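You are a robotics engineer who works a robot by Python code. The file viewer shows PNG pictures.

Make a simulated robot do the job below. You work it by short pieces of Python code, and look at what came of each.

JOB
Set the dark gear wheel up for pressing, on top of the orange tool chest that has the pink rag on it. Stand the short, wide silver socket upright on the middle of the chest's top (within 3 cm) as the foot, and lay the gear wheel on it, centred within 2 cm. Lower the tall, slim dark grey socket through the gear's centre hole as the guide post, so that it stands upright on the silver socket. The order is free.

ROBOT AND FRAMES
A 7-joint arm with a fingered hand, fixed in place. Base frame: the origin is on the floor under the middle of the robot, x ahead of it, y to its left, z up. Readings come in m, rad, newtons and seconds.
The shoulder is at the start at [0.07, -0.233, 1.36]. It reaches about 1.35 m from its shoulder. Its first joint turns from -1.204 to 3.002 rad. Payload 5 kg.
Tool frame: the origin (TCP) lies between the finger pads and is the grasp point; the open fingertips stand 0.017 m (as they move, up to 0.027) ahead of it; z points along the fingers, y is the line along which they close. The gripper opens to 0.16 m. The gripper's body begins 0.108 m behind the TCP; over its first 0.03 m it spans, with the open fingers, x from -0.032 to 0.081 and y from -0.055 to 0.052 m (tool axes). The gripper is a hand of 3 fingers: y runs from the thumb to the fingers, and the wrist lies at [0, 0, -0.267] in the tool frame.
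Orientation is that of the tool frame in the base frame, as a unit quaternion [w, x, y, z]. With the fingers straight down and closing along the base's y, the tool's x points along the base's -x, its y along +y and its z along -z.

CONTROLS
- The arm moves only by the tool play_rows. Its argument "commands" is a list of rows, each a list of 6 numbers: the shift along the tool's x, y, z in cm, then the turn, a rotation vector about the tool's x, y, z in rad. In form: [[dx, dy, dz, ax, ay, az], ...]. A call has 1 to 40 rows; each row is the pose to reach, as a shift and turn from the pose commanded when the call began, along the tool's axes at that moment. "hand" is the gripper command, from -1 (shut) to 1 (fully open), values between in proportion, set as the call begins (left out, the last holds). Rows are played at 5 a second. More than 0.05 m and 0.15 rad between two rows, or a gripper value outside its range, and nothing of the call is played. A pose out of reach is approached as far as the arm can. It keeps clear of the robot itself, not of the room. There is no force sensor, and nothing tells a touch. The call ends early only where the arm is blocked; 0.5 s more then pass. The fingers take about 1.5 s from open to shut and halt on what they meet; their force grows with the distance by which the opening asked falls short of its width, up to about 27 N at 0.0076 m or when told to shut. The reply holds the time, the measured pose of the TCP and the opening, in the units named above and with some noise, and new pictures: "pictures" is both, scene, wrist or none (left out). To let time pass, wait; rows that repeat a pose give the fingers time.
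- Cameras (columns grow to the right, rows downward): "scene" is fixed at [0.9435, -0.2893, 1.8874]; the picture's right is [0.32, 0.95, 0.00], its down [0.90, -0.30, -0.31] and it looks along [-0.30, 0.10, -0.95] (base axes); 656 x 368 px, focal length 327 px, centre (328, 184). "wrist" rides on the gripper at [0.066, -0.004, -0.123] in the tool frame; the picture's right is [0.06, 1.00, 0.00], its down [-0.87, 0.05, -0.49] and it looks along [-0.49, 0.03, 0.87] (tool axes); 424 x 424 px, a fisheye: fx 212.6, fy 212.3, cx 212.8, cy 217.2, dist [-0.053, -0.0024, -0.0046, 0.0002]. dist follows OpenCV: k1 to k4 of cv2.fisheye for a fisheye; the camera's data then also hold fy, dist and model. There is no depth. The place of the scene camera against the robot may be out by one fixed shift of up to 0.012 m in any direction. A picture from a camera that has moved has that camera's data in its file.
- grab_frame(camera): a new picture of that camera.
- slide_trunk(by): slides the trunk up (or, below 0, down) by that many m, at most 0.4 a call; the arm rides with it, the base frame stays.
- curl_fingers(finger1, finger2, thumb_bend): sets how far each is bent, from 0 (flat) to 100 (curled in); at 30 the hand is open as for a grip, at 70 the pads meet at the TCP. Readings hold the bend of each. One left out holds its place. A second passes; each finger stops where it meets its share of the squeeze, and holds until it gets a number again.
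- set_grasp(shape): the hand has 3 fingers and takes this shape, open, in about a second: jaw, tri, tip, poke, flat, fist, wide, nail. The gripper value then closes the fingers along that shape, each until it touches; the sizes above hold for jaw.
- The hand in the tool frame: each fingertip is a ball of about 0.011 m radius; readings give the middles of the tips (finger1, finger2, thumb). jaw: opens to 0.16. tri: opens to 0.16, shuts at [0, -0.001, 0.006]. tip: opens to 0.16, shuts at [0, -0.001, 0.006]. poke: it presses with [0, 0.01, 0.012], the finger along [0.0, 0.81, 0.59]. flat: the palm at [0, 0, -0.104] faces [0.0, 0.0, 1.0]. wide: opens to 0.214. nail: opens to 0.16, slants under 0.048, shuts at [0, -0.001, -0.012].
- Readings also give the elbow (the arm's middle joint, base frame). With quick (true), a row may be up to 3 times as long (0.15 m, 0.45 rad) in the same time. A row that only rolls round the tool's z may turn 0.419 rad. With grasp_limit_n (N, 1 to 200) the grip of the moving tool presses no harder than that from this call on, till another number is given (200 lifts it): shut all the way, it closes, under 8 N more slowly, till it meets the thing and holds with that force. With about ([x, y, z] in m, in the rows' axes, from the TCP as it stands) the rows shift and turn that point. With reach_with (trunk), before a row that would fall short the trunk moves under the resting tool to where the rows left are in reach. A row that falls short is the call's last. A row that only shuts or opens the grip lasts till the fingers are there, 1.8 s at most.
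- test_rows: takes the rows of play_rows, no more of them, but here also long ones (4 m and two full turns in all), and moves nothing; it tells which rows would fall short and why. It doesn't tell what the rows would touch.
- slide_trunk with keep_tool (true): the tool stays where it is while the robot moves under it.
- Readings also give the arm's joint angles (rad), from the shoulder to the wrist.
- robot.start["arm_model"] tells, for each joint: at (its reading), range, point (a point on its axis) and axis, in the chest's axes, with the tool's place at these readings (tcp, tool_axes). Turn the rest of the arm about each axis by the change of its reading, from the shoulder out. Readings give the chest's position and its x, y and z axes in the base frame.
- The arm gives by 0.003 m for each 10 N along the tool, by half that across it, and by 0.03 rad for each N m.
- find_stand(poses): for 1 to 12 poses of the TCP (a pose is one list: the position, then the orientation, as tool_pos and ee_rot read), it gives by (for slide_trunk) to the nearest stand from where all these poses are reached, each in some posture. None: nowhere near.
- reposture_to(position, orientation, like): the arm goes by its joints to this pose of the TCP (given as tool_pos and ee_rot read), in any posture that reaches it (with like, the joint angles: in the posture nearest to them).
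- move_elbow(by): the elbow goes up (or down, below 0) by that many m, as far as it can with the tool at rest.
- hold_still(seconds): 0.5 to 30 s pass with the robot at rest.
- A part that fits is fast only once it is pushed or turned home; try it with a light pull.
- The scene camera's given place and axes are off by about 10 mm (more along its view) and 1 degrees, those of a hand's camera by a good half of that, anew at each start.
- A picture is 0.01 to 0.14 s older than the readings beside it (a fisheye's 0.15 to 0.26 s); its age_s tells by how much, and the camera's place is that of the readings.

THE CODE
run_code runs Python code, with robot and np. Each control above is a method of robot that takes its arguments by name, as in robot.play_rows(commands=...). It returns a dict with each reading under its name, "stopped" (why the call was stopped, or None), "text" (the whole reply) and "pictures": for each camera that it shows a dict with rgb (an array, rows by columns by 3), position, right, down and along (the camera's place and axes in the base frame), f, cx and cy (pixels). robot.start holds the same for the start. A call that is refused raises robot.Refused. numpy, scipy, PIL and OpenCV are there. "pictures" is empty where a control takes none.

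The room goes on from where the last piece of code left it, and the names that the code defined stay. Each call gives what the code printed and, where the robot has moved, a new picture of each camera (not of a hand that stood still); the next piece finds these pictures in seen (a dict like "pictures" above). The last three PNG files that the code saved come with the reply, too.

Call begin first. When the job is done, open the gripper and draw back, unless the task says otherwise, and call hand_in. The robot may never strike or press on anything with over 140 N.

Request:
begin()

```text
The code runs in /workdir/runs/start0.
clock: 0.0
tool_pos: [0.606, -0.5259, 1.099]
ee_rot: [0.0, 0.0, 1.0, 0.0]
grip_width: 0.16
shape: jaw
bend: [30.0, 30.0, 30.0]
fingertips: [[0.0149, 0.0904, 0.0069], [-0.0158, 0.0902, 0.0074], [-0.0002, -0.0916, 0.0053]]
joint angles: [-0.461, 2.154, 0.284, 2.065, -1.107, 0.332, 0.794]
elbow: [0.2456, -0.6951, 1.6256]
trunk travel left (down, up): [-0.75, 0.19]
chest position: [0.0037, -0.0078, 1.3588]
chest axes: [[1.0, -0.0002, -0.0031], [0.0002, 1.0, 0.0055], [0.0031, -0.0055, 1.0]]
at 0 s; pictures: scene, wrist
```

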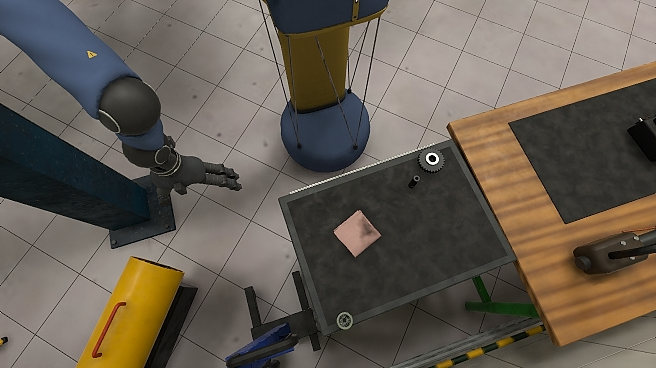

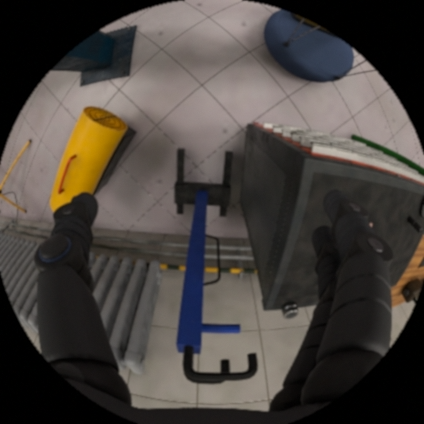

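```python
import numpy as np, cv2
from PIL import Image
s=robot.start
print(s.keys())
for k,v in s.items():
    if k!='pictures': print(k,v)
for c,p in s['pictures'].items():
    print(c,{k:v for k,v in p.items() if k!='rgb'})
im=Image.fromarray(s['pictures']['scene']['rgb'])
im.crop((260,120,540,350)).resize((1120,920),Image.LANCZOS).save('a.png')
im.resize((1312,736),Image.LANCZOS).save('b.png')
```

```text
dict_keys(['stopped', 'text', 'clock', 'tool_pos', 'ee_rot', 'grip_width', 'shape', 'bend', 'fingertips', 'joint angles', 'elbow', 'trunk travel left (down, up)', 'chest position', 'chest axes', 'pictures', 'arm_model'])
stopped None
text clock: 0.0
tool_pos: [0.606, -0.5259, 1.099]
ee_rot: [0.0, 0.0, 1.0, 0.0]
grip_width: 0.16
shape: jaw
bend: [30.0, 30.0, 30.0]
fingertips: [[0.0149, 0.0904, 0.0069], [-0.0158, 0.0902, 0.0074], [-0.0002, -0.0916, 0.0053]]
joint angles: [-0.461, 2.154, 0.284, 2.065, -1.107, 0.332, 0.794]
elbow: [0.2456, -0.6951, 1.6256]
trunk travel left (down, up): [-0.75, 0.19]
chest position: [0.0037, -0.0078, 1.3588]
chest axes: [[1.0, -0.0002, -0.0031], [0.0002, 1.0, 0.0055], [0.0031, -0.0055, 1.0]]
clock 0.0
tool_pos [0.606, -0.5259, 1.099]
ee_rot [0.0, 0.0, 1.0, 0.0]
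grip_width 0.16
shape jaw
bend [30.0, 30.0, 30.0]
fingertips [[0.0149, 0.0904, 0.0069], [-0.0158, 0.0902, 0.0074], [-0.0002, -0.0916, 0.0053]]
joint angles [-0.461, 2.154, 0.284, 2.065, -1.107, 0.332, 0.794]
elbow [0.2456, -0.6951, 1.6256]
trunk travel left (down, up) [-0.75, 0.19]
chest position [0.0037, -0.0078, 1.3588]
chest axes [[1.0, -0.0002, -0.0031], [0.0002, 1.0, 0.0055], [0.0031, -0.0055, 1.0]]
arm_model {'at': [-0.46077, 2.15286, 0.28501, 2.06542, -1.10671, 0.33196, 0.7936], 'range': [[-1.15192, 2.96706], [-0.40143, 2.56563], [-2.56563, 2.56563], [0.03491, 2.51327], [-1.46608, 1.46608], [-2.00713, 2.00713], [-3.00197, 3.00197]], 'point': [[0.0658, -0.1378, 0.0015], [0.0658, -0.2257, 0.002], [0.1068, -0.366, 0.0859], [0.2386, -0.6875, 0.2735], [0.5752, -0.4875, 0.1059], [0.5975, -0.51, 0.0172], [0.5978, -0.5106, -0.0378]], 'axis': [[0.0, -1.0, 0.0055], [-0.8971, 0.0024, 0.4419], [0.2429, -0.8326, 0.4978], [0.1021, 0.5322, 0.8404], [0.6717, -0.66, 0.3364], [0.7018, 0.7124, -0.0037], [0.0053, -0.0104, -0.9999]], 'slides': [False, False, False, False, False, False, False], 'tcp': [0.5989, -0.5128, -0.2495], 'tool_axes': [[-1.0, 0.0006, -0.0053], [0.0007, 0.9999, -0.0104], [0.0053, -0.0104, -0.9999]]}
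scene {'position': array([ 0.9435, -0.2893,  1.8874]), 'right': array([0.3202, 0.9473, 0.    ]), 'down': array([ 0.8992, -0.304 , -0.3146]), 'along': array([-0.298 ,  0.1007, -0.9492]), 'f': 326.6, 'cx': 328.0, 'cy': 184.0, 'age_s': 0.135}
wrist {'position': array([ 0.5388, -0.5285,  1.2235]), 'right': array([-6.24e-02,  9.98e-01,  5.00e-04]), 'down': array([0.8694, 0.0541, 0.4911]), 'along': array([ 0.4901,  0.0311, -0.8711]), 'f': 212.6, 'cx': 212.8, 'cy': 217.2, 'fy': 212.3, 'dist': array([-0.053 , -0.0024, -0.0046,  0.0002]), 'model': 'fisheye', 'age_s': 0.21}
at 0 s; pictures: a.png, b.png
```

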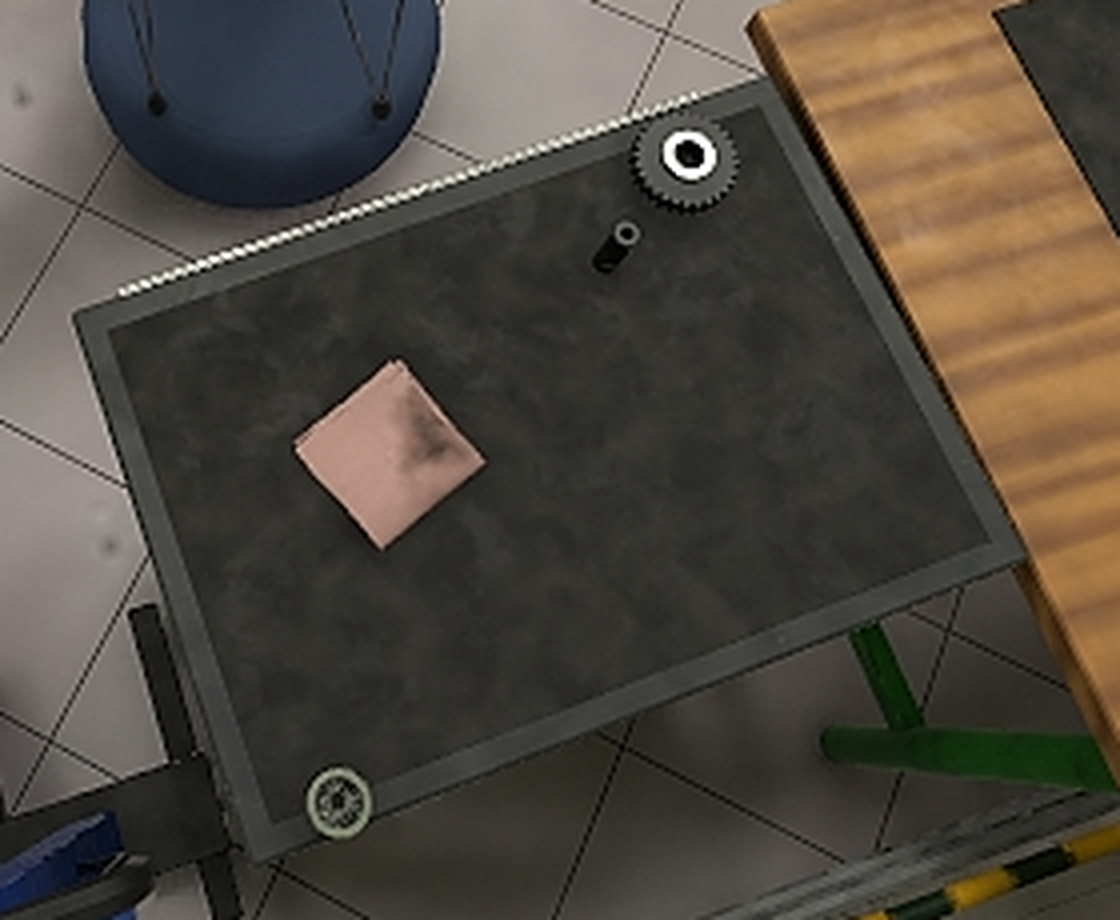

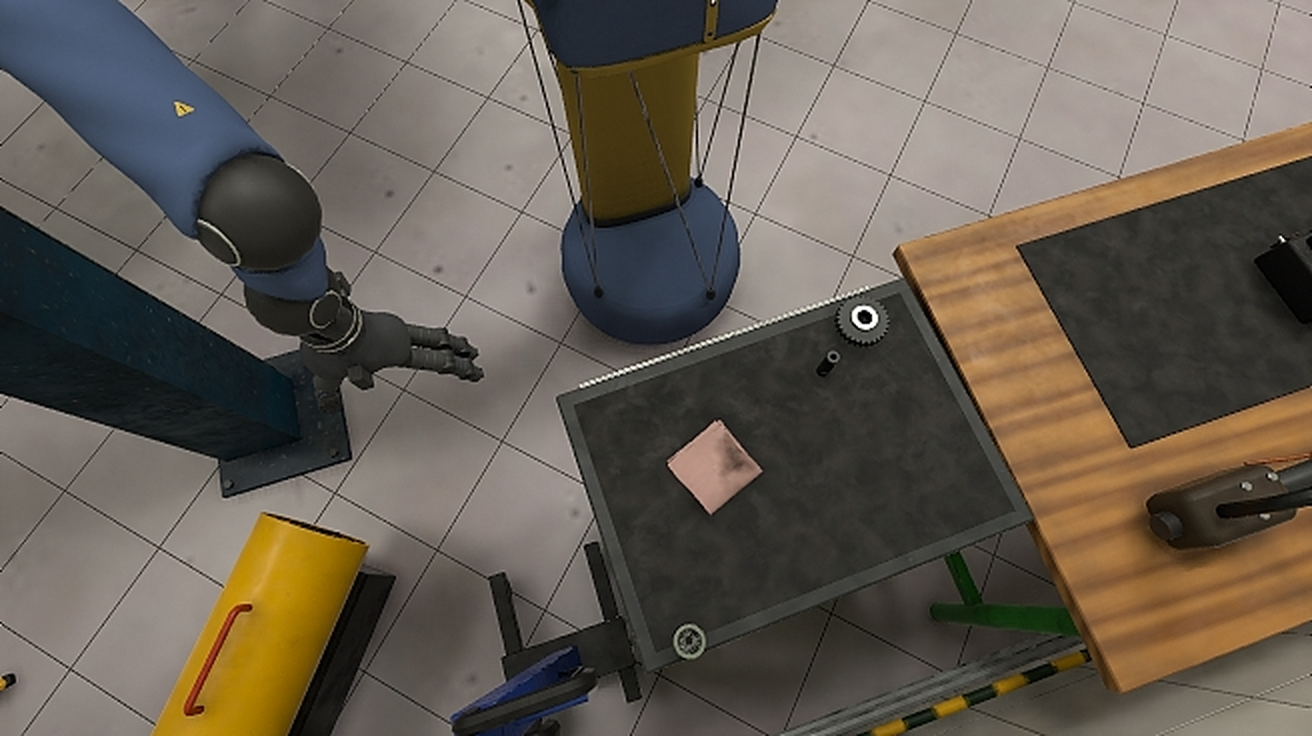

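```python
from scipy.spatial.transform import Rotation as Rot
from scipy.optimize import least_squares
np.set_printoptions(precision=4,suppress=True)
def ray(p,u,v):
    if p.get('model')=='fisheye':
        K=np.array([[p['f'],0,p['cx']],[0,p['fy'],p['cy']],[0,0,1]])
        xd=(u-p['cx'])/p['f']; yd=(v-p['cy'])/p['fy']
        td=np.hypot(xd,yd); k=p['dist']; t=td
        for i in range(30):
            f=t*(1+k[0]*t**2+k[1]*t**4+k[2]*t**6+k[3]*t**8)-td
            df=1+3*k[0]*t**2+5*k[1]*t**4+7*k[2]*t**6+9*k[3]*t**8
            t-=f/df
        c=np.array([np.sin(t)*xd/max(td,1e-9),np.sin(t)*yd/max(td,1e-9),np.cos(t)])
    else:
        c=np.array([(u-p['cx'])/p['f'],(v-p['cy'])/p['f'],1.0])
    d=c[0]*p['right']+c[1]*p['down']+c[2]*p['along']
    return np.array(p['position']),d/np.linalg.norm(d)
def proj(p,X):
    X=np.atleast_2d(X)-p['position']
    c=np.stack([X@p['right'],X@p['down'],X@p['along']],1)
    if p.get('model')=='fisheye':
        r=np.hypot(c[:,0],c[:,1]); t=np.arctan2(r,c[:,2]); k=p['dist']
        td=t*(1+k[0]*t**2+k[1]*t**4+k[2]*t**6+k[3]*t**8)
        return np.stack([p['cx']+p['f']*td*c[:,0]/np.maximum(r,1e-9),p['cy']+p['fy']*td*c[:,1]/np.maximum(r,1e-9)],1)
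    return np.stack([p['cx']+p['f']*c[:,0]/c[:,2],p['cy']+p['f']*c[:,1]/c[:,2]],1)
def onz(p,u,v,z):
    o,d=ray(p,u,v); return o+d*(z-o[2])/d[2]
def tri(rs):
    A=np.zeros((3,3));b=np.zeros(3)
    for o,d in rs:
        M=np.eye(3)-np.outer(d,d);A+=M;b+=M@o
    X=np.linalg.solve(A,b)
    return X,[np.linalg.norm((np.eye(3)-np.outer(d,d))@(X-o)) for o,d in rs]
S0=s['pictures']['scene'];W0=s['pictures']['wrist']
Image.fromarray(W0['rgb']).crop((212,100,424,340)).resize((848,960),Image.LANCZOS).save('a.png')
print(tri([ray(S0,278.5,198.5),ray(W0,309,154)]))
print(tri([ray(S0,324,335.5),ray(W0,266,309)]))
print(tri([ray(S0,344.5,320.5),ray(W0,291,311)]))
```

```text
(array([ 0.605 , -0.3446,  0.8472]), [np.float64(0.009011424061445282), np.float64(0.009011424061445436)])
(array([ 1.0513, -0.3371,  0.8583]), [np.float64(0.0010724144904775707), np.float64(0.0010724144904777114)])
(array([ 1.0299, -0.2685,  0.8879]), [np.float64(0.0010552951719579322), np.float64(0.0010552951719578106)])
at 0 s; pictures: a.png
```

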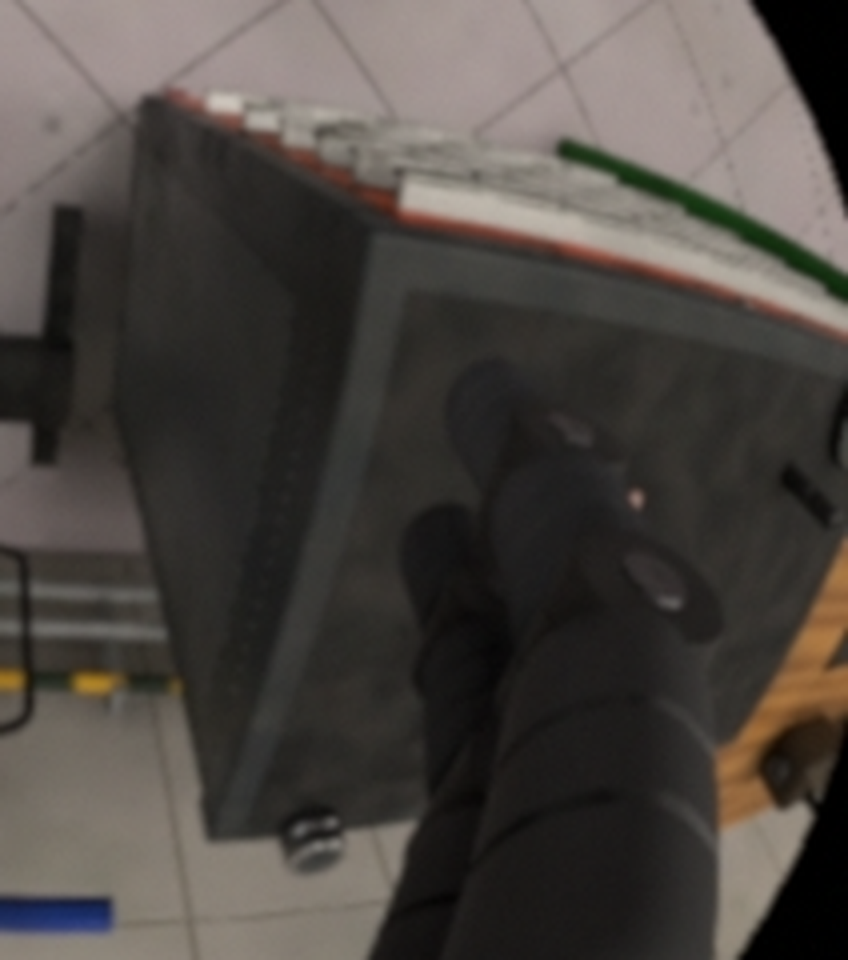

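```python
for n,(u,v) in dict(c1=(278.5,198.5),c2=(451.5,139),c3=(517,260),c4=(324,335.5),gear=(431.5,160),dark=(411.5,186),rag=(357,234),sil=(344.5,320.5)).items():
    print(n,onz(S0,u,v,0.85))
def q2R(q): return Rot.from_quat([q[1],q[2],q[3],q[0]]).as_matrix()
def R2q(R):
    q=Rot.from_matrix(R).as_quat(); return [float(q[3]),float(q[0]),float(q[1]),float(q[2])]
RD=q2R([0,0,1,0])
def Rz(a): return Rot.from_euler('z',a,degrees=True).as_matrix()
cmd={'p':np.array(s['tool_pos']),'R':q2R(s['ee_rot'])}
last={'r':s}
def mkrows(p,R,step=0.03,astep=0.1,p0=None,R0=None):
    p0=cmd['p'] if p0 is None else p0; R0=cmd['R'] if R0 is None else R0
    d=R0.T@(np.array(p)-p0); rv=Rot.from_matrix(R0.T@R).as_rotvec()
    n=int(max(1,np.ceil(np.linalg.norm(d)/step),np.ceil(np.linalg.norm(rv)/astep)))
    return [[float(x) for x in list(d*100*i/n)+list(rv*i/n)] for i in range(1,n+1)]
def show(r):
    R=q2R(r['ee_rot'])
    print('t',r['clock'],'pos',r['tool_pos'],'q',r['ee_rot'],'w',r['grip_width'],'stop',r['stopped'],'| err',np.array(r['tool_pos'])-cmd['p'],Rot.from_matrix(cmd['R'].T@R).as_rotvec())
def go(p,R=None,step=0.03,astep=0.1,hand=None,pictures=None,quiet=False,**kw):
    R=cmd['R'] if R is None else R
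    rows=mkrows(p,R,step,astep)
    assert len(rows)<=40,len(rows)
    a=dict(commands=rows,**kw)
    if hand is not None:a['hand']=hand
    if pictures:a['pictures']=pictures
    r=robot.play_rows(**a)
    cmd['p']=np.array(p,float);cmd['R']=R
    last['r']=r
    if not quiet or r['stopped']: show(r)
    if r['stopped']: print(r['text'])
    return r
def test(p,R=None):
    R=cmd['R'] if R is None else R
    rows=mkrows(p,R,0.05,0.15)
    r=robot.test_rows(commands=rows); print(r['text'])
test([0.72,-0.1,1.13])
```

```text
c1 [ 0.6133 -0.35    0.85  ]
c2 [0.599  0.2842 0.85  ]
c3 [1.0415 0.2973 0.85  ]
c4 [ 1.0526 -0.3385  0.85  ]
gear [0.6493 0.1848 0.85  ]
dark [0.7138 0.0827 0.85  ]
rag [ 0.8063 -0.1455  0.85  ]
sil [ 1.0337 -0.2687  0.85  ]
would fall short: row 9 (row 9: joint 1, 2 at its end (1 is at the shoulder); short by 0.03 m and 0.0 rad; another posture of the arm reaches the last pose; with reach_with the robot looks for a place from which the rows are in reach)
fingertips at the last pose, as now bent (base frame): [[0.704, -0.008, 1.125], [0.734, -0.008, 1.125], [0.719, -0.19, 1.128]]
at 0 s; pictures: scene, wrist
```

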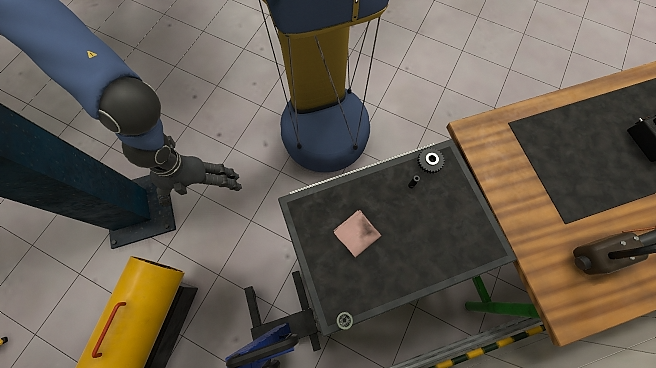

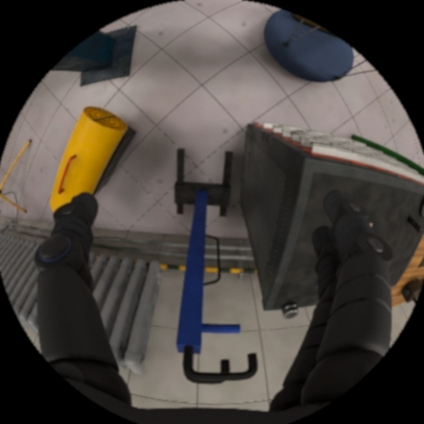

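```python
pts=dict(sil=[1.03,-0.27,0.87],mid=[0.826,-0.027,0.87],midhi=[0.826,-0.027,1.05],gear=[0.655,0.175,0.87],gearhi=[0.655,0.175,1.05],dark=[0.714,0.083,0.9],silhi=[1.03,-0.27,1.0])
for yaw in [-90,-45,0,30,45,60,90,135,180]:
    R=Rz(yaw)@RD
    r=robot.find_stand(poses=[list(p)+R2q(R) for p in pts.values()])
    print(yaw,r['text'])
```

```text
-90 by: 0.0
-45 by: 0.0
0 by: 0.0
30 by: 0.0
45 by: 0.0
60 by: 0.0
90 by: 0.0
135 by: 0.0
180 by: 0.0
at 0 s; pictures: scene, wrist
```

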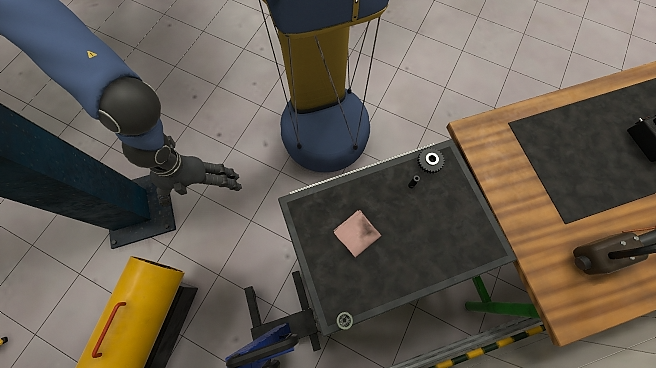

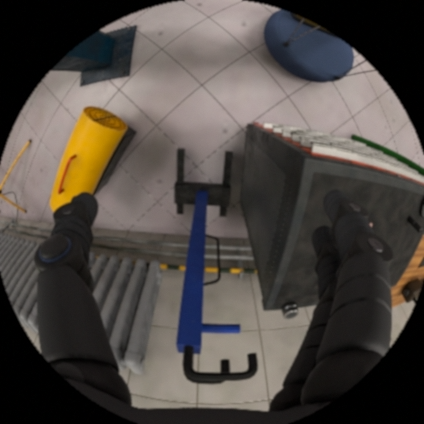

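```python
am=s['arm_model']; q0=np.array(am['at']); rng=np.array(am['range']); P=np.array(am['point']); AX=np.array(am['axis']); AX/=np.linalg.norm(AX,axis=1)[:,None]
CH=np.array(s['chest position']); CR=np.array(s['chest axes']).T
def fk(q,dz=0,full=False):
    R=np.eye(3);t=np.zeros(3);pts=[]
    for i in range(7):
        pts.append(R@P[i]+t)
        Ri=Rot.from_rotvec(AX[i]*(q[i]-q0[i])).as_matrix()
        t=t+R@(P[i]-Ri@P[i]);R=R@Ri
    p=CR@(R@np.array(am['tcp'])+t)+CH+[0,0,dz]; Rt=CR@R@np.array(am['tool_axes']).T
    if full: return p,Rt,np.array([CR@x+CH+[0,0,dz] for x in pts])
    return p,Rt
print(fk(q0,full=True))
mid=rng.mean(1);half=(rng[:,1]-rng[:,0])/2
def ik(p,R,qi,dz=0,w=0.01):
    def res(q):
        pp,RR=fk(q,dz)
        return np.r_[(pp-p)*10,Rot.from_matrix(RR@R.T).as_rotvec()*3,w*((q-mid)/half)**3*3]
    r=least_squares(res,np.clip(qi,rng[:,0]+1e-3,rng[:,1]-1e-3),bounds=(rng[:,0],rng[:,1]))
    pp,RR=fk(r.x,dz)
    return r.x,np.linalg.norm(pp-p),np.min(np.minimum(r.x-rng[:,0],rng[:,1]-r.x))
for dz in [0,0.15]:
  for yaw in [0,45]:
    print('dz',dz,'yaw',yaw)
    for n,p in pts.items():
        q,e,m=ik(np.array(p),Rz(yaw)@RD,np.array([0.5,1,0,1.5,0,0.5,0]),dz)
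        print(n,q.round(2),round(e,4),round(m,2),fk(q,dz,True)[2][3].round(2))
```

```text
(array([ 0.6017, -0.5193,  1.1046]), array([[-1.    ,  0.0009,  0.0022],
       [ 0.0008,  1.    , -0.0049],
       [-0.0022, -0.0049, -1.    ]]), array([[ 0.0695, -0.1456,  1.3593],
       [ 0.0695, -0.2335,  1.3594],
       [ 0.1107, -0.3743,  1.4424],
       [ 0.243 , -0.6969,  1.6278],
       [ 0.5791, -0.496 ,  1.4602],
       [ 0.6012, -0.518 ,  1.3713],
       [ 0.6013, -0.5183,  1.3163]]))
dz 0 yaw 0
sil [ 1.59  0.26 -2.14  0.72 -1.19  0.43  0.53] 0.0 0.28 [ 0.62 -0.35  1.35]
mid [ 1.69  0.28 -2.07  1.48 -1.11  0.16  1.21] 0.0 0.35 [ 0.62 -0.35  1.41]
midhi [ 1.98  0.27 -2.13  1.58 -1.12  0.39  1.28] 0.0 0.35 [ 0.58 -0.35  1.56]
gear [ 1.71  0.01 -2.03  1.69 -1.1   0.08  1.66] 0.0 0.37 [ 0.63 -0.21  1.42]
gearhi [ 2.01  0.03 -2.    1.78 -1.07  0.34  1.74] 0.0 0.39 [ 0.59 -0.22  1.58]
dark [ 1.76  0.16 -2.06  1.7  -1.09  0.13  1.53] 0.0 0.37 [ 0.62 -0.29  1.45]
silhi [ 1.78  0.28 -2.26  0.84 -1.21  0.56  0.6 ] 0.0 0.25 [ 0.61 -0.36  1.45]
dz 0 yaw 45
sil [ 1.59  0.26 -2.14  0.72 -1.19  0.43 -0.25] 0.0 0.28 [ 0.62 -0.35  1.35]
mid [ 1.7   0.28 -2.08  1.48 -1.11  0.16  0.43] 0.0 0.36 [ 0.62 -0.35  1.41]
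midhi [ 1.98  0.27 -2.14  1.58 -1.12  0.39  0.5 ] 0.0 0.35 [ 0.58 -0.35  1.56]
gear [ 1.71  0.01 -2.04  1.69 -1.09  0.09  0.88] 0.0 0.37 [ 0.63 -0.21  1.42]
gearhi [ 2.01  0.03 -2.01  1.78 -1.06  0.35  0.96] 0.0 0.4 [ 0.58 -0.21  1.59]
dark [ 1.77  0.16 -2.07  1.7  -1.09  0.13  0.74] 0.0 0.38 [ 0.62 -0.29  1.45]
silhi [ 1.78  0.28 -2.26  0.84 -1.21  0.56 -0.19] 0.0 0.25 [ 0.61 -0.36  1.45]
dz 0.15 yaw 0
sil [ 1.39  0.13 -2.29  0.42 -1.02  0.56  0.52] 0.0001 0.27 [ 0.62 -0.28  1.38]
mid [ 1.44  0.26 -1.98  1.31 -1.11 -0.01  1.07] 0.0 0.36 [ 0.61 -0.34  1.42]
midhi [ 1.74  0.28 -2.09  1.51 -1.11  0.19  1.23] 0.0 0.35 [ 0.61 -0.36  1.59]
gear [ 1.43  0.01 -2.01  1.51 -1.12 -0.11  1.51] 0.0 0.34 [ 0.62 -0.21  1.42]
gearhi [ 1.76  0.01 -2.03  1.71 -1.09  0.13  1.68] 0.0 0.37 [ 0.62 -0.21  1.6 ]
dark [ 1.5   0.15 -2.03  1.55 -1.1  -0.06  1.39] 0.0 0.36 [ 0.63 -0.29  1.45]
silhi [ 1.56  0.26 -2.13  0.69 -1.18  0.42  0.52] 0.0 0.28 [ 0.62 -0.34  1.48]
dz 0.15 yaw 45
sil [ 1.39  0.13 -2.29  0.42 -1.02  0.56 -0.26] 0.0001 0.27 [ 0.62 -0.28  1.38]
mid [ 1.44  0.26 -1.98  1.31 -1.11 -0.01  0.29] 0.0 0.36 [ 0.61 -0.34  1.42]
midhi [ 1.75  0.28 -2.09  1.51 -1.11  0.2   0.45] 0.0 0.35 [ 0.61 -0.36  1.59]
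gear [ 1.44  0.01 -2.01  1.51 -1.12 -0.11  0.72] 0.0 0.35 [ 0.62 -0.21  1.42]
gearhi [ 1.76  0.01 -2.04  1.71 -1.09  0.13  0.9 ] 0.0 0.38 [ 0.62 -0.21  1.6 ]
dark [ 1.5   0.15 -2.03  1.55 -1.1  -0.06  0.61] 0.0 0.37 [ 0.63 -0.29  1.45]
silhi [ 1.56  0.26 -2.13  0.69 -1.18  0.42 -0.27] 0.0 0.28 [ 0.62 -0.34  1.48]
at 0 s; pictures: none, as the robot has not moved
```

```python
for uv in [(110,231),(111,248),(176,229),(150,175)]: print('pillar plate',onz(S0,*uv,0))
print('blue handle',tri([ray(S0,228,360),ray(W0,188,378)]), tri([ray(S0,295,342),ray(W0,250,375)]))
tp=np.array([0.72,-0.2,1.15])
qt,e,m=ik(tp,RD,np.array([2,0.27,-2.1,1.6,-1.1,0.4,1.2]));print(qt,e,m)
for t in np.linspace(0,1,11):
    p,R,J=fk(q0+(qt-q0)*t,0,True); print(round(t,1),p.round(2),R[:,2].round(2),'elbow',J[3].round(2),'wrist',J[5].round(2))
```

```text
pillar plate [ 0.2179 -1.3813  0.    ]
pillar plate [ 0.3189 -1.3877  0.    ]
pillar plate [ 0.3291 -1.0158  0.    ]
pillar plate [-0.0544 -1.1065  0.    ]
blue handle (array([ 1.0067, -0.5463,  1.0934]), [np.float64(0.0060442075293675), np.float64(0.006044207529367484)]) (array([ 1.0231, -0.4033,  1.0805]), [np.float64(0.0102109967319151), np.float64(0.010210996731915311)])
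[ 2.2241  0.6048 -2.1887  1.9319 -1.1857  0.4165  1.2421] 8.202962459207617e-06 0.28040700319412837
0.0 [ 0.6  -0.52  1.1 ] [ 0. -0. -1.] elbow [ 0.24 -0.7   1.63] wrist [ 0.6  -0.52  1.37]
0.1 [ 0.56 -0.58  1.1 ] [ 0.06  0.1  -0.99] elbow [ 0.15 -0.74  1.58] wrist [ 0.55 -0.61  1.36]
0.2 [ 0.54 -0.59  1.06] [ 0.1   0.24 -0.97] elbow [ 0.1  -0.78  1.51] wrist [ 0.52 -0.65  1.32]
0.3 [ 0.55 -0.55  1.02] [ 0.13  0.39 -0.91] elbow [ 0.08 -0.79  1.42] wrist [ 0.51 -0.66  1.27]
0.4 [ 0.57 -0.48  0.99] [ 0.11  0.52 -0.85] elbow [ 0.12 -0.79  1.34] wrist [ 0.54 -0.62  1.22]
0.5 [ 0.6  -0.38  0.99] [ 0.06  0.61 -0.79] elbow [ 0.19 -0.78  1.29] wrist [ 0.59 -0.55  1.2 ]
0.6 [ 0.63 -0.29  1.  ] [-0.03  0.63 -0.78] elbow [ 0.28 -0.75  1.28] wrist [ 0.64 -0.46  1.2 ]
0.7 [ 0.65 -0.21  1.02] [-0.11  0.57 -0.81] elbow [ 0.37 -0.71  1.32] wrist [ 0.68 -0.37  1.24]
0.8 [ 0.67 -0.17  1.05] [-0.14  0.44 -0.89] elbow [ 0.44 -0.66  1.4 ] wrist [ 0.71 -0.28  1.29]
0.9 [ 0.69 -0.16  1.09] [-0.1   0.24 -0.96] elbow [ 0.47 -0.59  1.51] wrist [ 0.72 -0.23  1.35]
1.0 [ 0.72 -0.2   1.15] [ 0.  0. -1.] elbow [ 0.46 -0.53  1.63] wrist [ 0.72 -0.2   1.42]
at 0 s; pictures: none, as the robot has not moved
```

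```python
def repost(p,R,like):
    r=robot.reposture_to(position=[float(x) for x in p],orientation=R2q(R),like=[float(x) for x in like])
    cmd['p']=np.array(p,float);cmd['R']=R;last['r']=r;show(r);print(r['joint angles'],r['elbow'],r['trunk travel left (down, up)'])
    return r
r=repost(tp,RD,qt)
print(r['text'])
```

```text
t 13.1 pos [0.7203, -0.199, 1.1508] q [0.0, 0.0, 1.0, 0.003] w 0.1601 stop None | err [0.0003 0.001  0.0008] [-0.006  0.     0.   ]
[2.224, 0.611, -2.171, 1.946, -1.194, 0.414, 1.253] [0.4604, -0.5301, 1.6326] [-0.75, 0.19]
clock: 13.1
tool_pos: [0.7203, -0.199, 1.1508]
ee_rot: [0.0, 0.0, 1.0, 0.003]
grip_width: 0.1601
shape: jaw
bend: [30.0, 30.0, 30.0]
fingertips: [[0.0148, 0.0902, 0.0058], [-0.0156, 0.0901, 0.0053], [-0.0002, -0.0916, 0.0053]]
joint angles: [2.224, 0.611, -2.171, 1.946, -1.194, 0.414, 1.253]
elbow: [0.4604, -0.5301, 1.6326]
trunk travel left (down, up): [-0.75, 0.19]
chest position: [0.0057, -0.0058, 1.3607]
chest axes: [[1.0, 0.0, -0.0044], [0.0, 1.0, 0.0038], [0.0044, -0.0038, 1.0]]
at 13 s; pictures: scene, wrist
```

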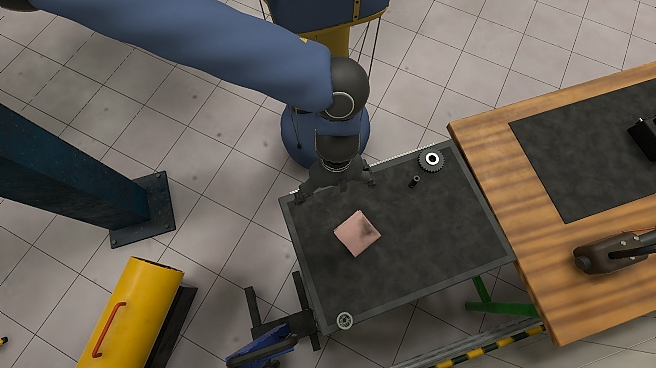

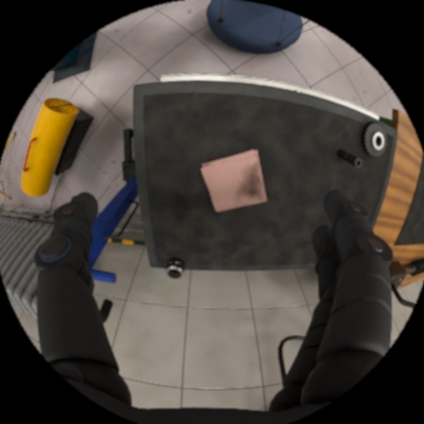

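```python
views={}
def snap(name,cam='wrist',wait=0.5):
    if wait: robot.hold_still(seconds=wait)
    r=robot.grab_frame(camera=cam); p=dict(r['pictures'][cam]); 
    p['tp']=np.array(r['tool_pos']) if 'tool_pos' in r else None; p['tq']=np.array(r['ee_rot']) if 'ee_rot' in r else None
    p['cp']=cmd['p'].copy();p['cR']=cmd['R'].copy();p['r']={k:v for k,v in r.items() if k!='pictures'}
    views[name]=p; return p
def big(p,fn,box=None,sc=2,gamma=0.7):
    a=(255*(p['rgb']/255.)**gamma).astype(np.uint8); im=Image.fromarray(a)
    if box: im=im.crop(box)
    im.resize((im.width*sc,im.height*sc),Image.BICUBIC).save(fn)
p=snap('v1');print(p['r']['text'],{k:v for k,v in p.items() if k not in('rgb','r')})
go([0.75,-0.02,1.12]);snap('v2')
go([0.70,0.13,1.06]);snap('v3')
big(views['v1'],'a.png');big(views['v2'],'b.png');big(views['v3'],'c.png')
```

```text
taken {'position': array([ 0.6543, -0.2046,  1.2741]), 'right': array([-0.0651,  0.9979,  0.003 ]), 'down': array([0.8718, 0.0554, 0.4867]), 'along': array([ 0.4855,  0.0343, -0.8735]), 'f': 212.6, 'cx': 212.8, 'cy': 217.2, 'fy': 212.3, 'dist': array([-0.053 , -0.0024, -0.0046,  0.0002]), 'model': 'fisheye', 'age_s': 0.213, 'tp': None, 'tq': None, 'cp': array([ 0.72, -0.2 ,  1.15]), 'cR': array([[-1.,  0.,  0.],
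       [ 0.,  1.,  0.],
       [ 0.,  0., -1.]])}
t 15.5 pos [0.749, -0.0184, 1.1186] q [-0.002, 0.0, 1.0, -0.002] w 0.1601 stop None | err [-0.001   0.0016 -0.0014] [0.004 0.004 0.   ]
t 17.6 pos [0.6977, 0.129, 1.0606] q [-0.003, 0.0, 1.0, -0.002] w 0.1601 stop None | err [-0.0023 -0.001   0.0006] [0.004 0.006 0.   ]
at 18 s; pictures: scene, wrist, a.png, b.png, c.png
```

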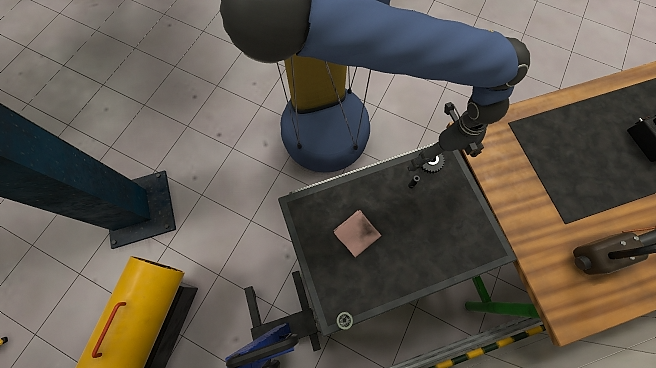

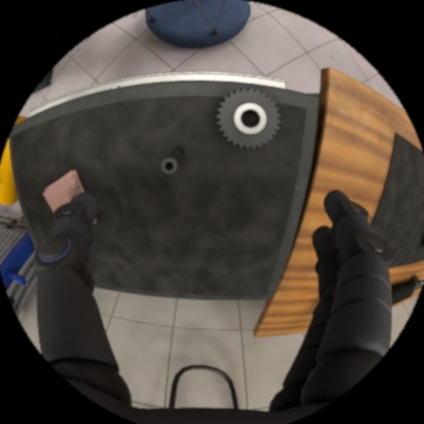

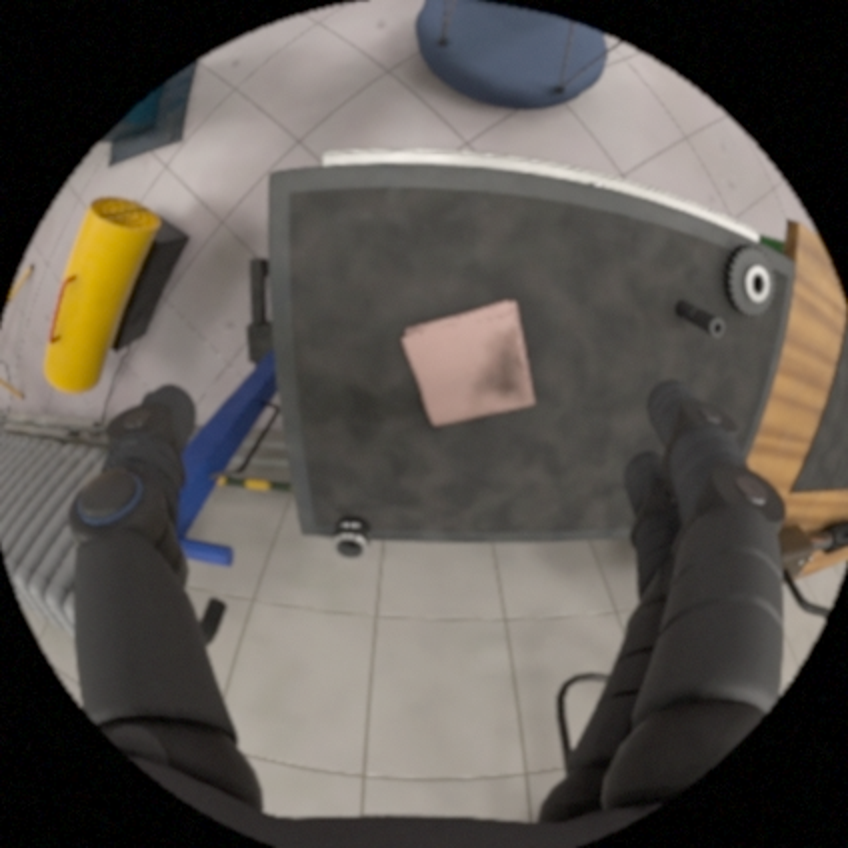

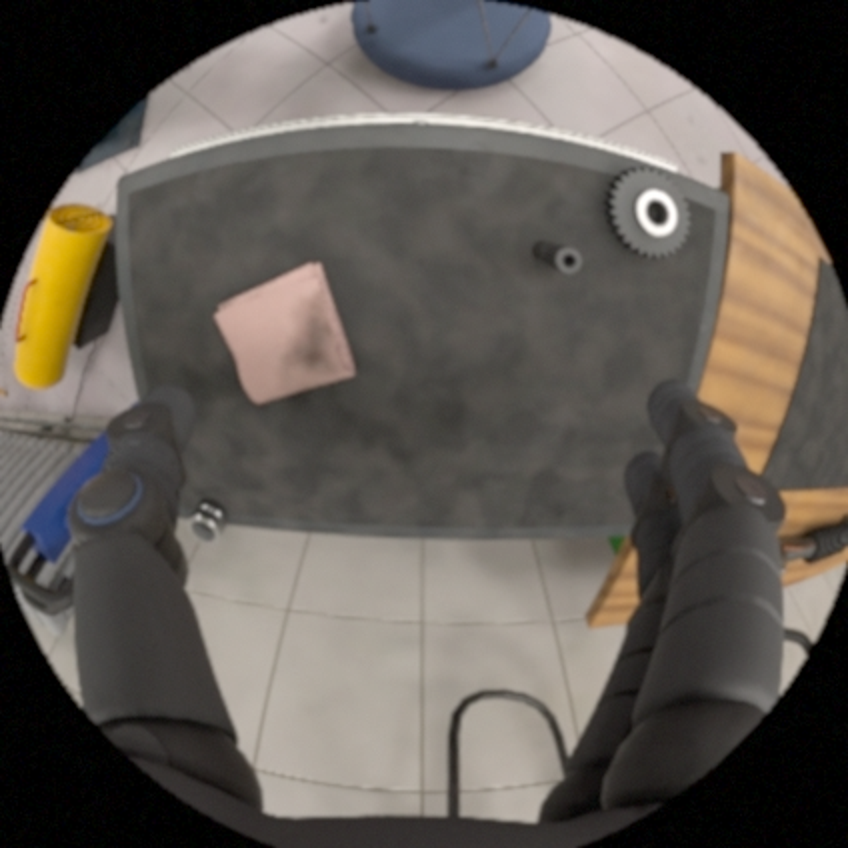

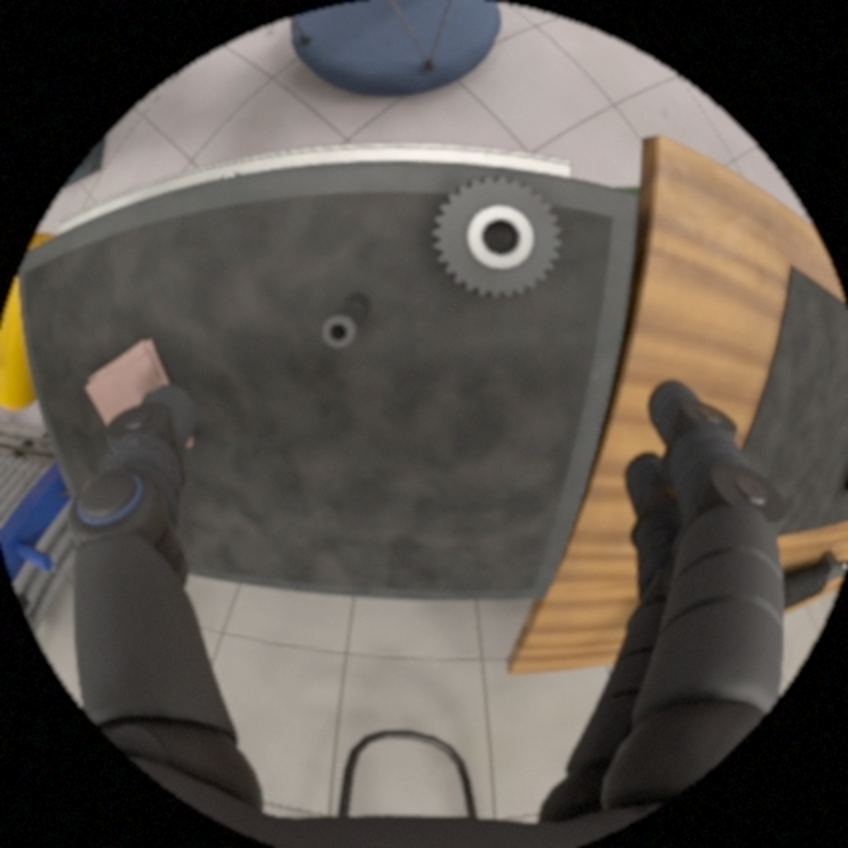

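```python
go([0.70,0.16,1.03],Rz(90)@RD,astep=0.14);snap('v4')
go([0.64,0.10,1.03],Rz(179)@RD,astep=0.14);snap('v5')
go([0.78,0.05,1.03],Rz(135)@RD,astep=0.14);snap('v6')
print(last['r']['joint angles'])
big(views['v4'],'a.png');big(views['v5'],'b.png');big(views['v6'],'c.png')
```

```text
t 20.8 pos [0.701, 0.1605, 1.0305] q [0.002, 0.708, -0.707, -0.001] w 0.1601 stop None | err [0.001  0.0005 0.0005] [-0.0042  0.0014 -0.0014]
t 24.3 pos [0.639, 0.1007, 1.0306] q [-0.004, 1.0, -0.008, -0.001] w 0.1601 stop None | err [-0.001   0.0007  0.0006] [ 0.008  -0.0021 -0.0015]
t 26.4 pos [0.78, 0.0513, 1.0299] q [-0.002, 0.924, -0.383, -0.003] w 0.1601 stop None | err [ 0.      0.0013 -0.0001] [ 0.0014 -0.0071  0.0005]
[2.047, 0.141, -2.222, 1.669, -0.948, 0.414, -0.852]
at 27 s; pictures: scene, wrist, a.png, b.png, c.png
```

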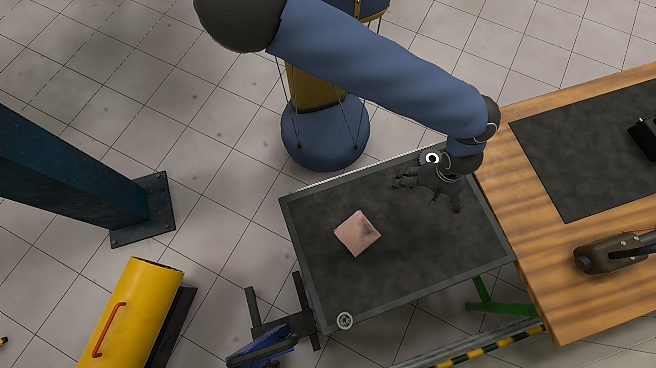

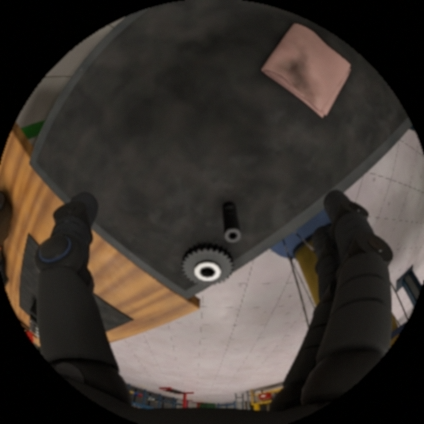

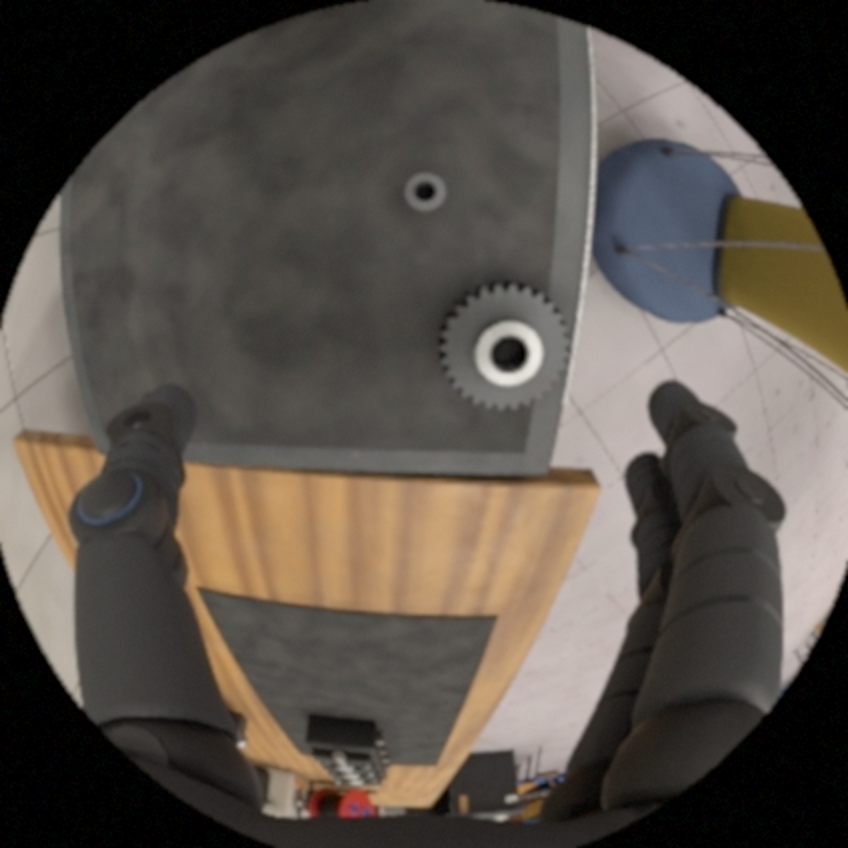

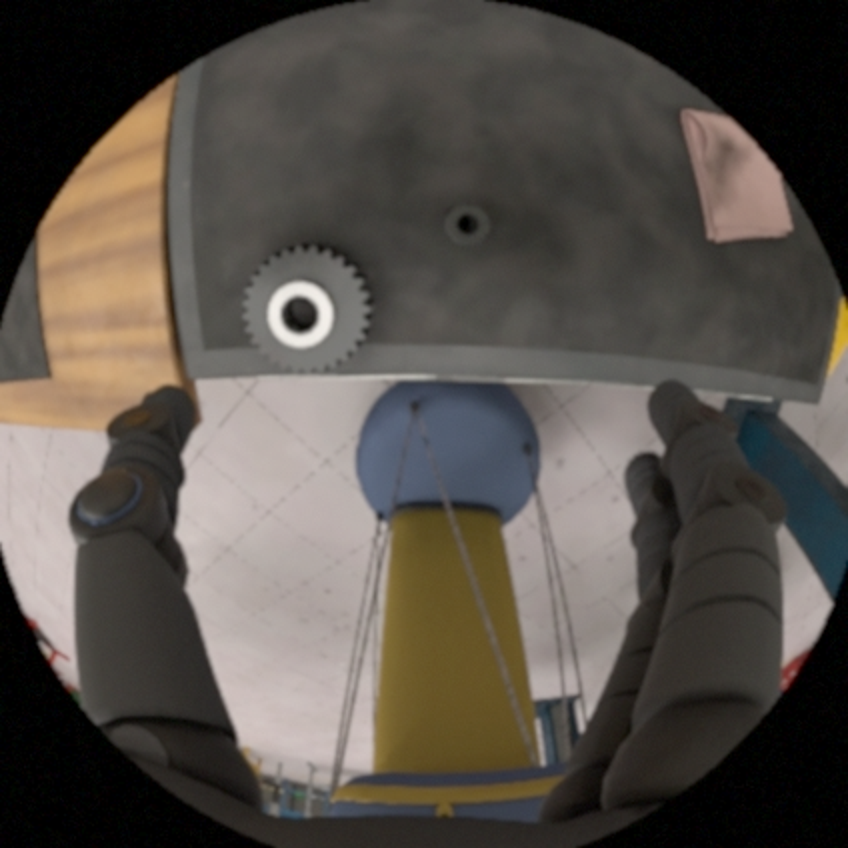

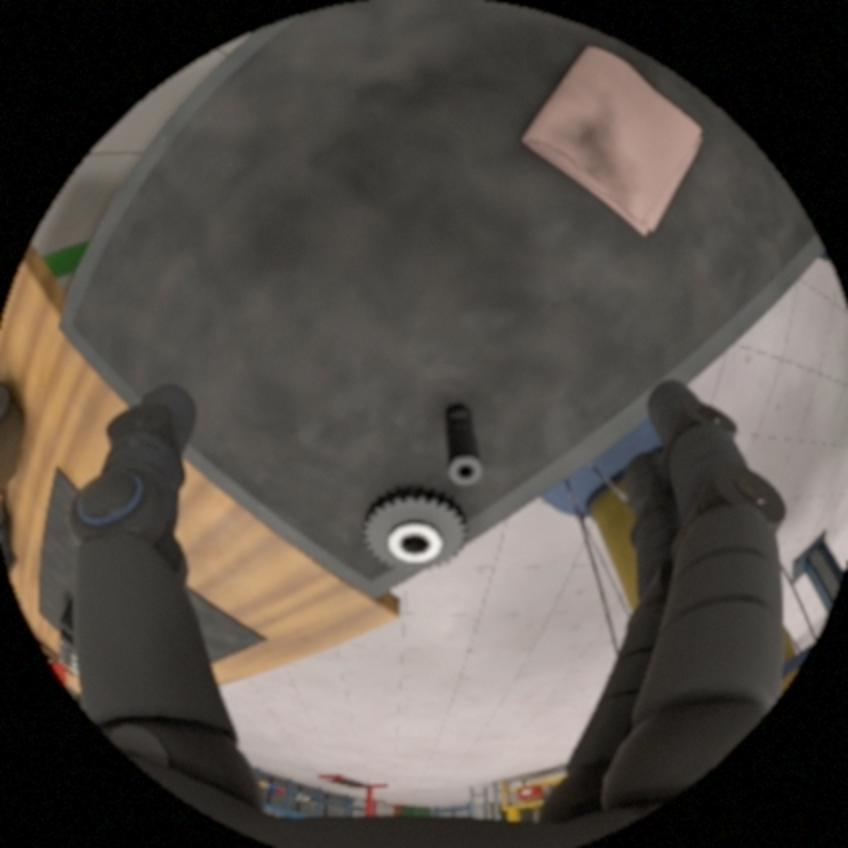

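```python
go([0.85,-0.10,1.03],Rz(0)@RD,astep=0.14);snap('v7')
go([0.98,-0.18,1.0],Rz(0)@RD);snap('v8')
print(last['r']['joint angles'])
go([0.95,-0.22,1.0],Rz(-60)@RD);snap('v9')
print(last['r']['joint angles'])
big(views['v7'],'a.png');big(views['v8'],'b.png');big(views['v9'],'c.png')
```

```text
t 30.7 pos [0.8507, -0.0988, 1.0307] q [-0.002, 0.0, 1.0, 0.0] w 0.1601 stop None | err [0.0007 0.0012 0.0007] [0.    0.004 0.   ]
t 32.9 pos [0.9802, -0.1795, 1.0005] q [-0.001, -0.002, 1.0, -0.001] w 0.1601 stop None | err [0.0002 0.0005 0.0005] [ 0.002  0.002 -0.004]
[1.812, 0.312, -2.121, 1.11, -1.243, 0.408, 0.799]
t 36.1 pos [0.9504, -0.2216, 0.9988] q [-0.001, 0.5, 0.866, 0.002] w 0.1601 stop None | err [ 0.0004 -0.0016 -0.0012] [-0.0025  0.0037  0.    ]
[1.812, 0.424, -2.066, 1.232, -1.264, 0.333, 1.852]
at 37 s; pictures: scene, wrist, a.png, b.png, c.png
```

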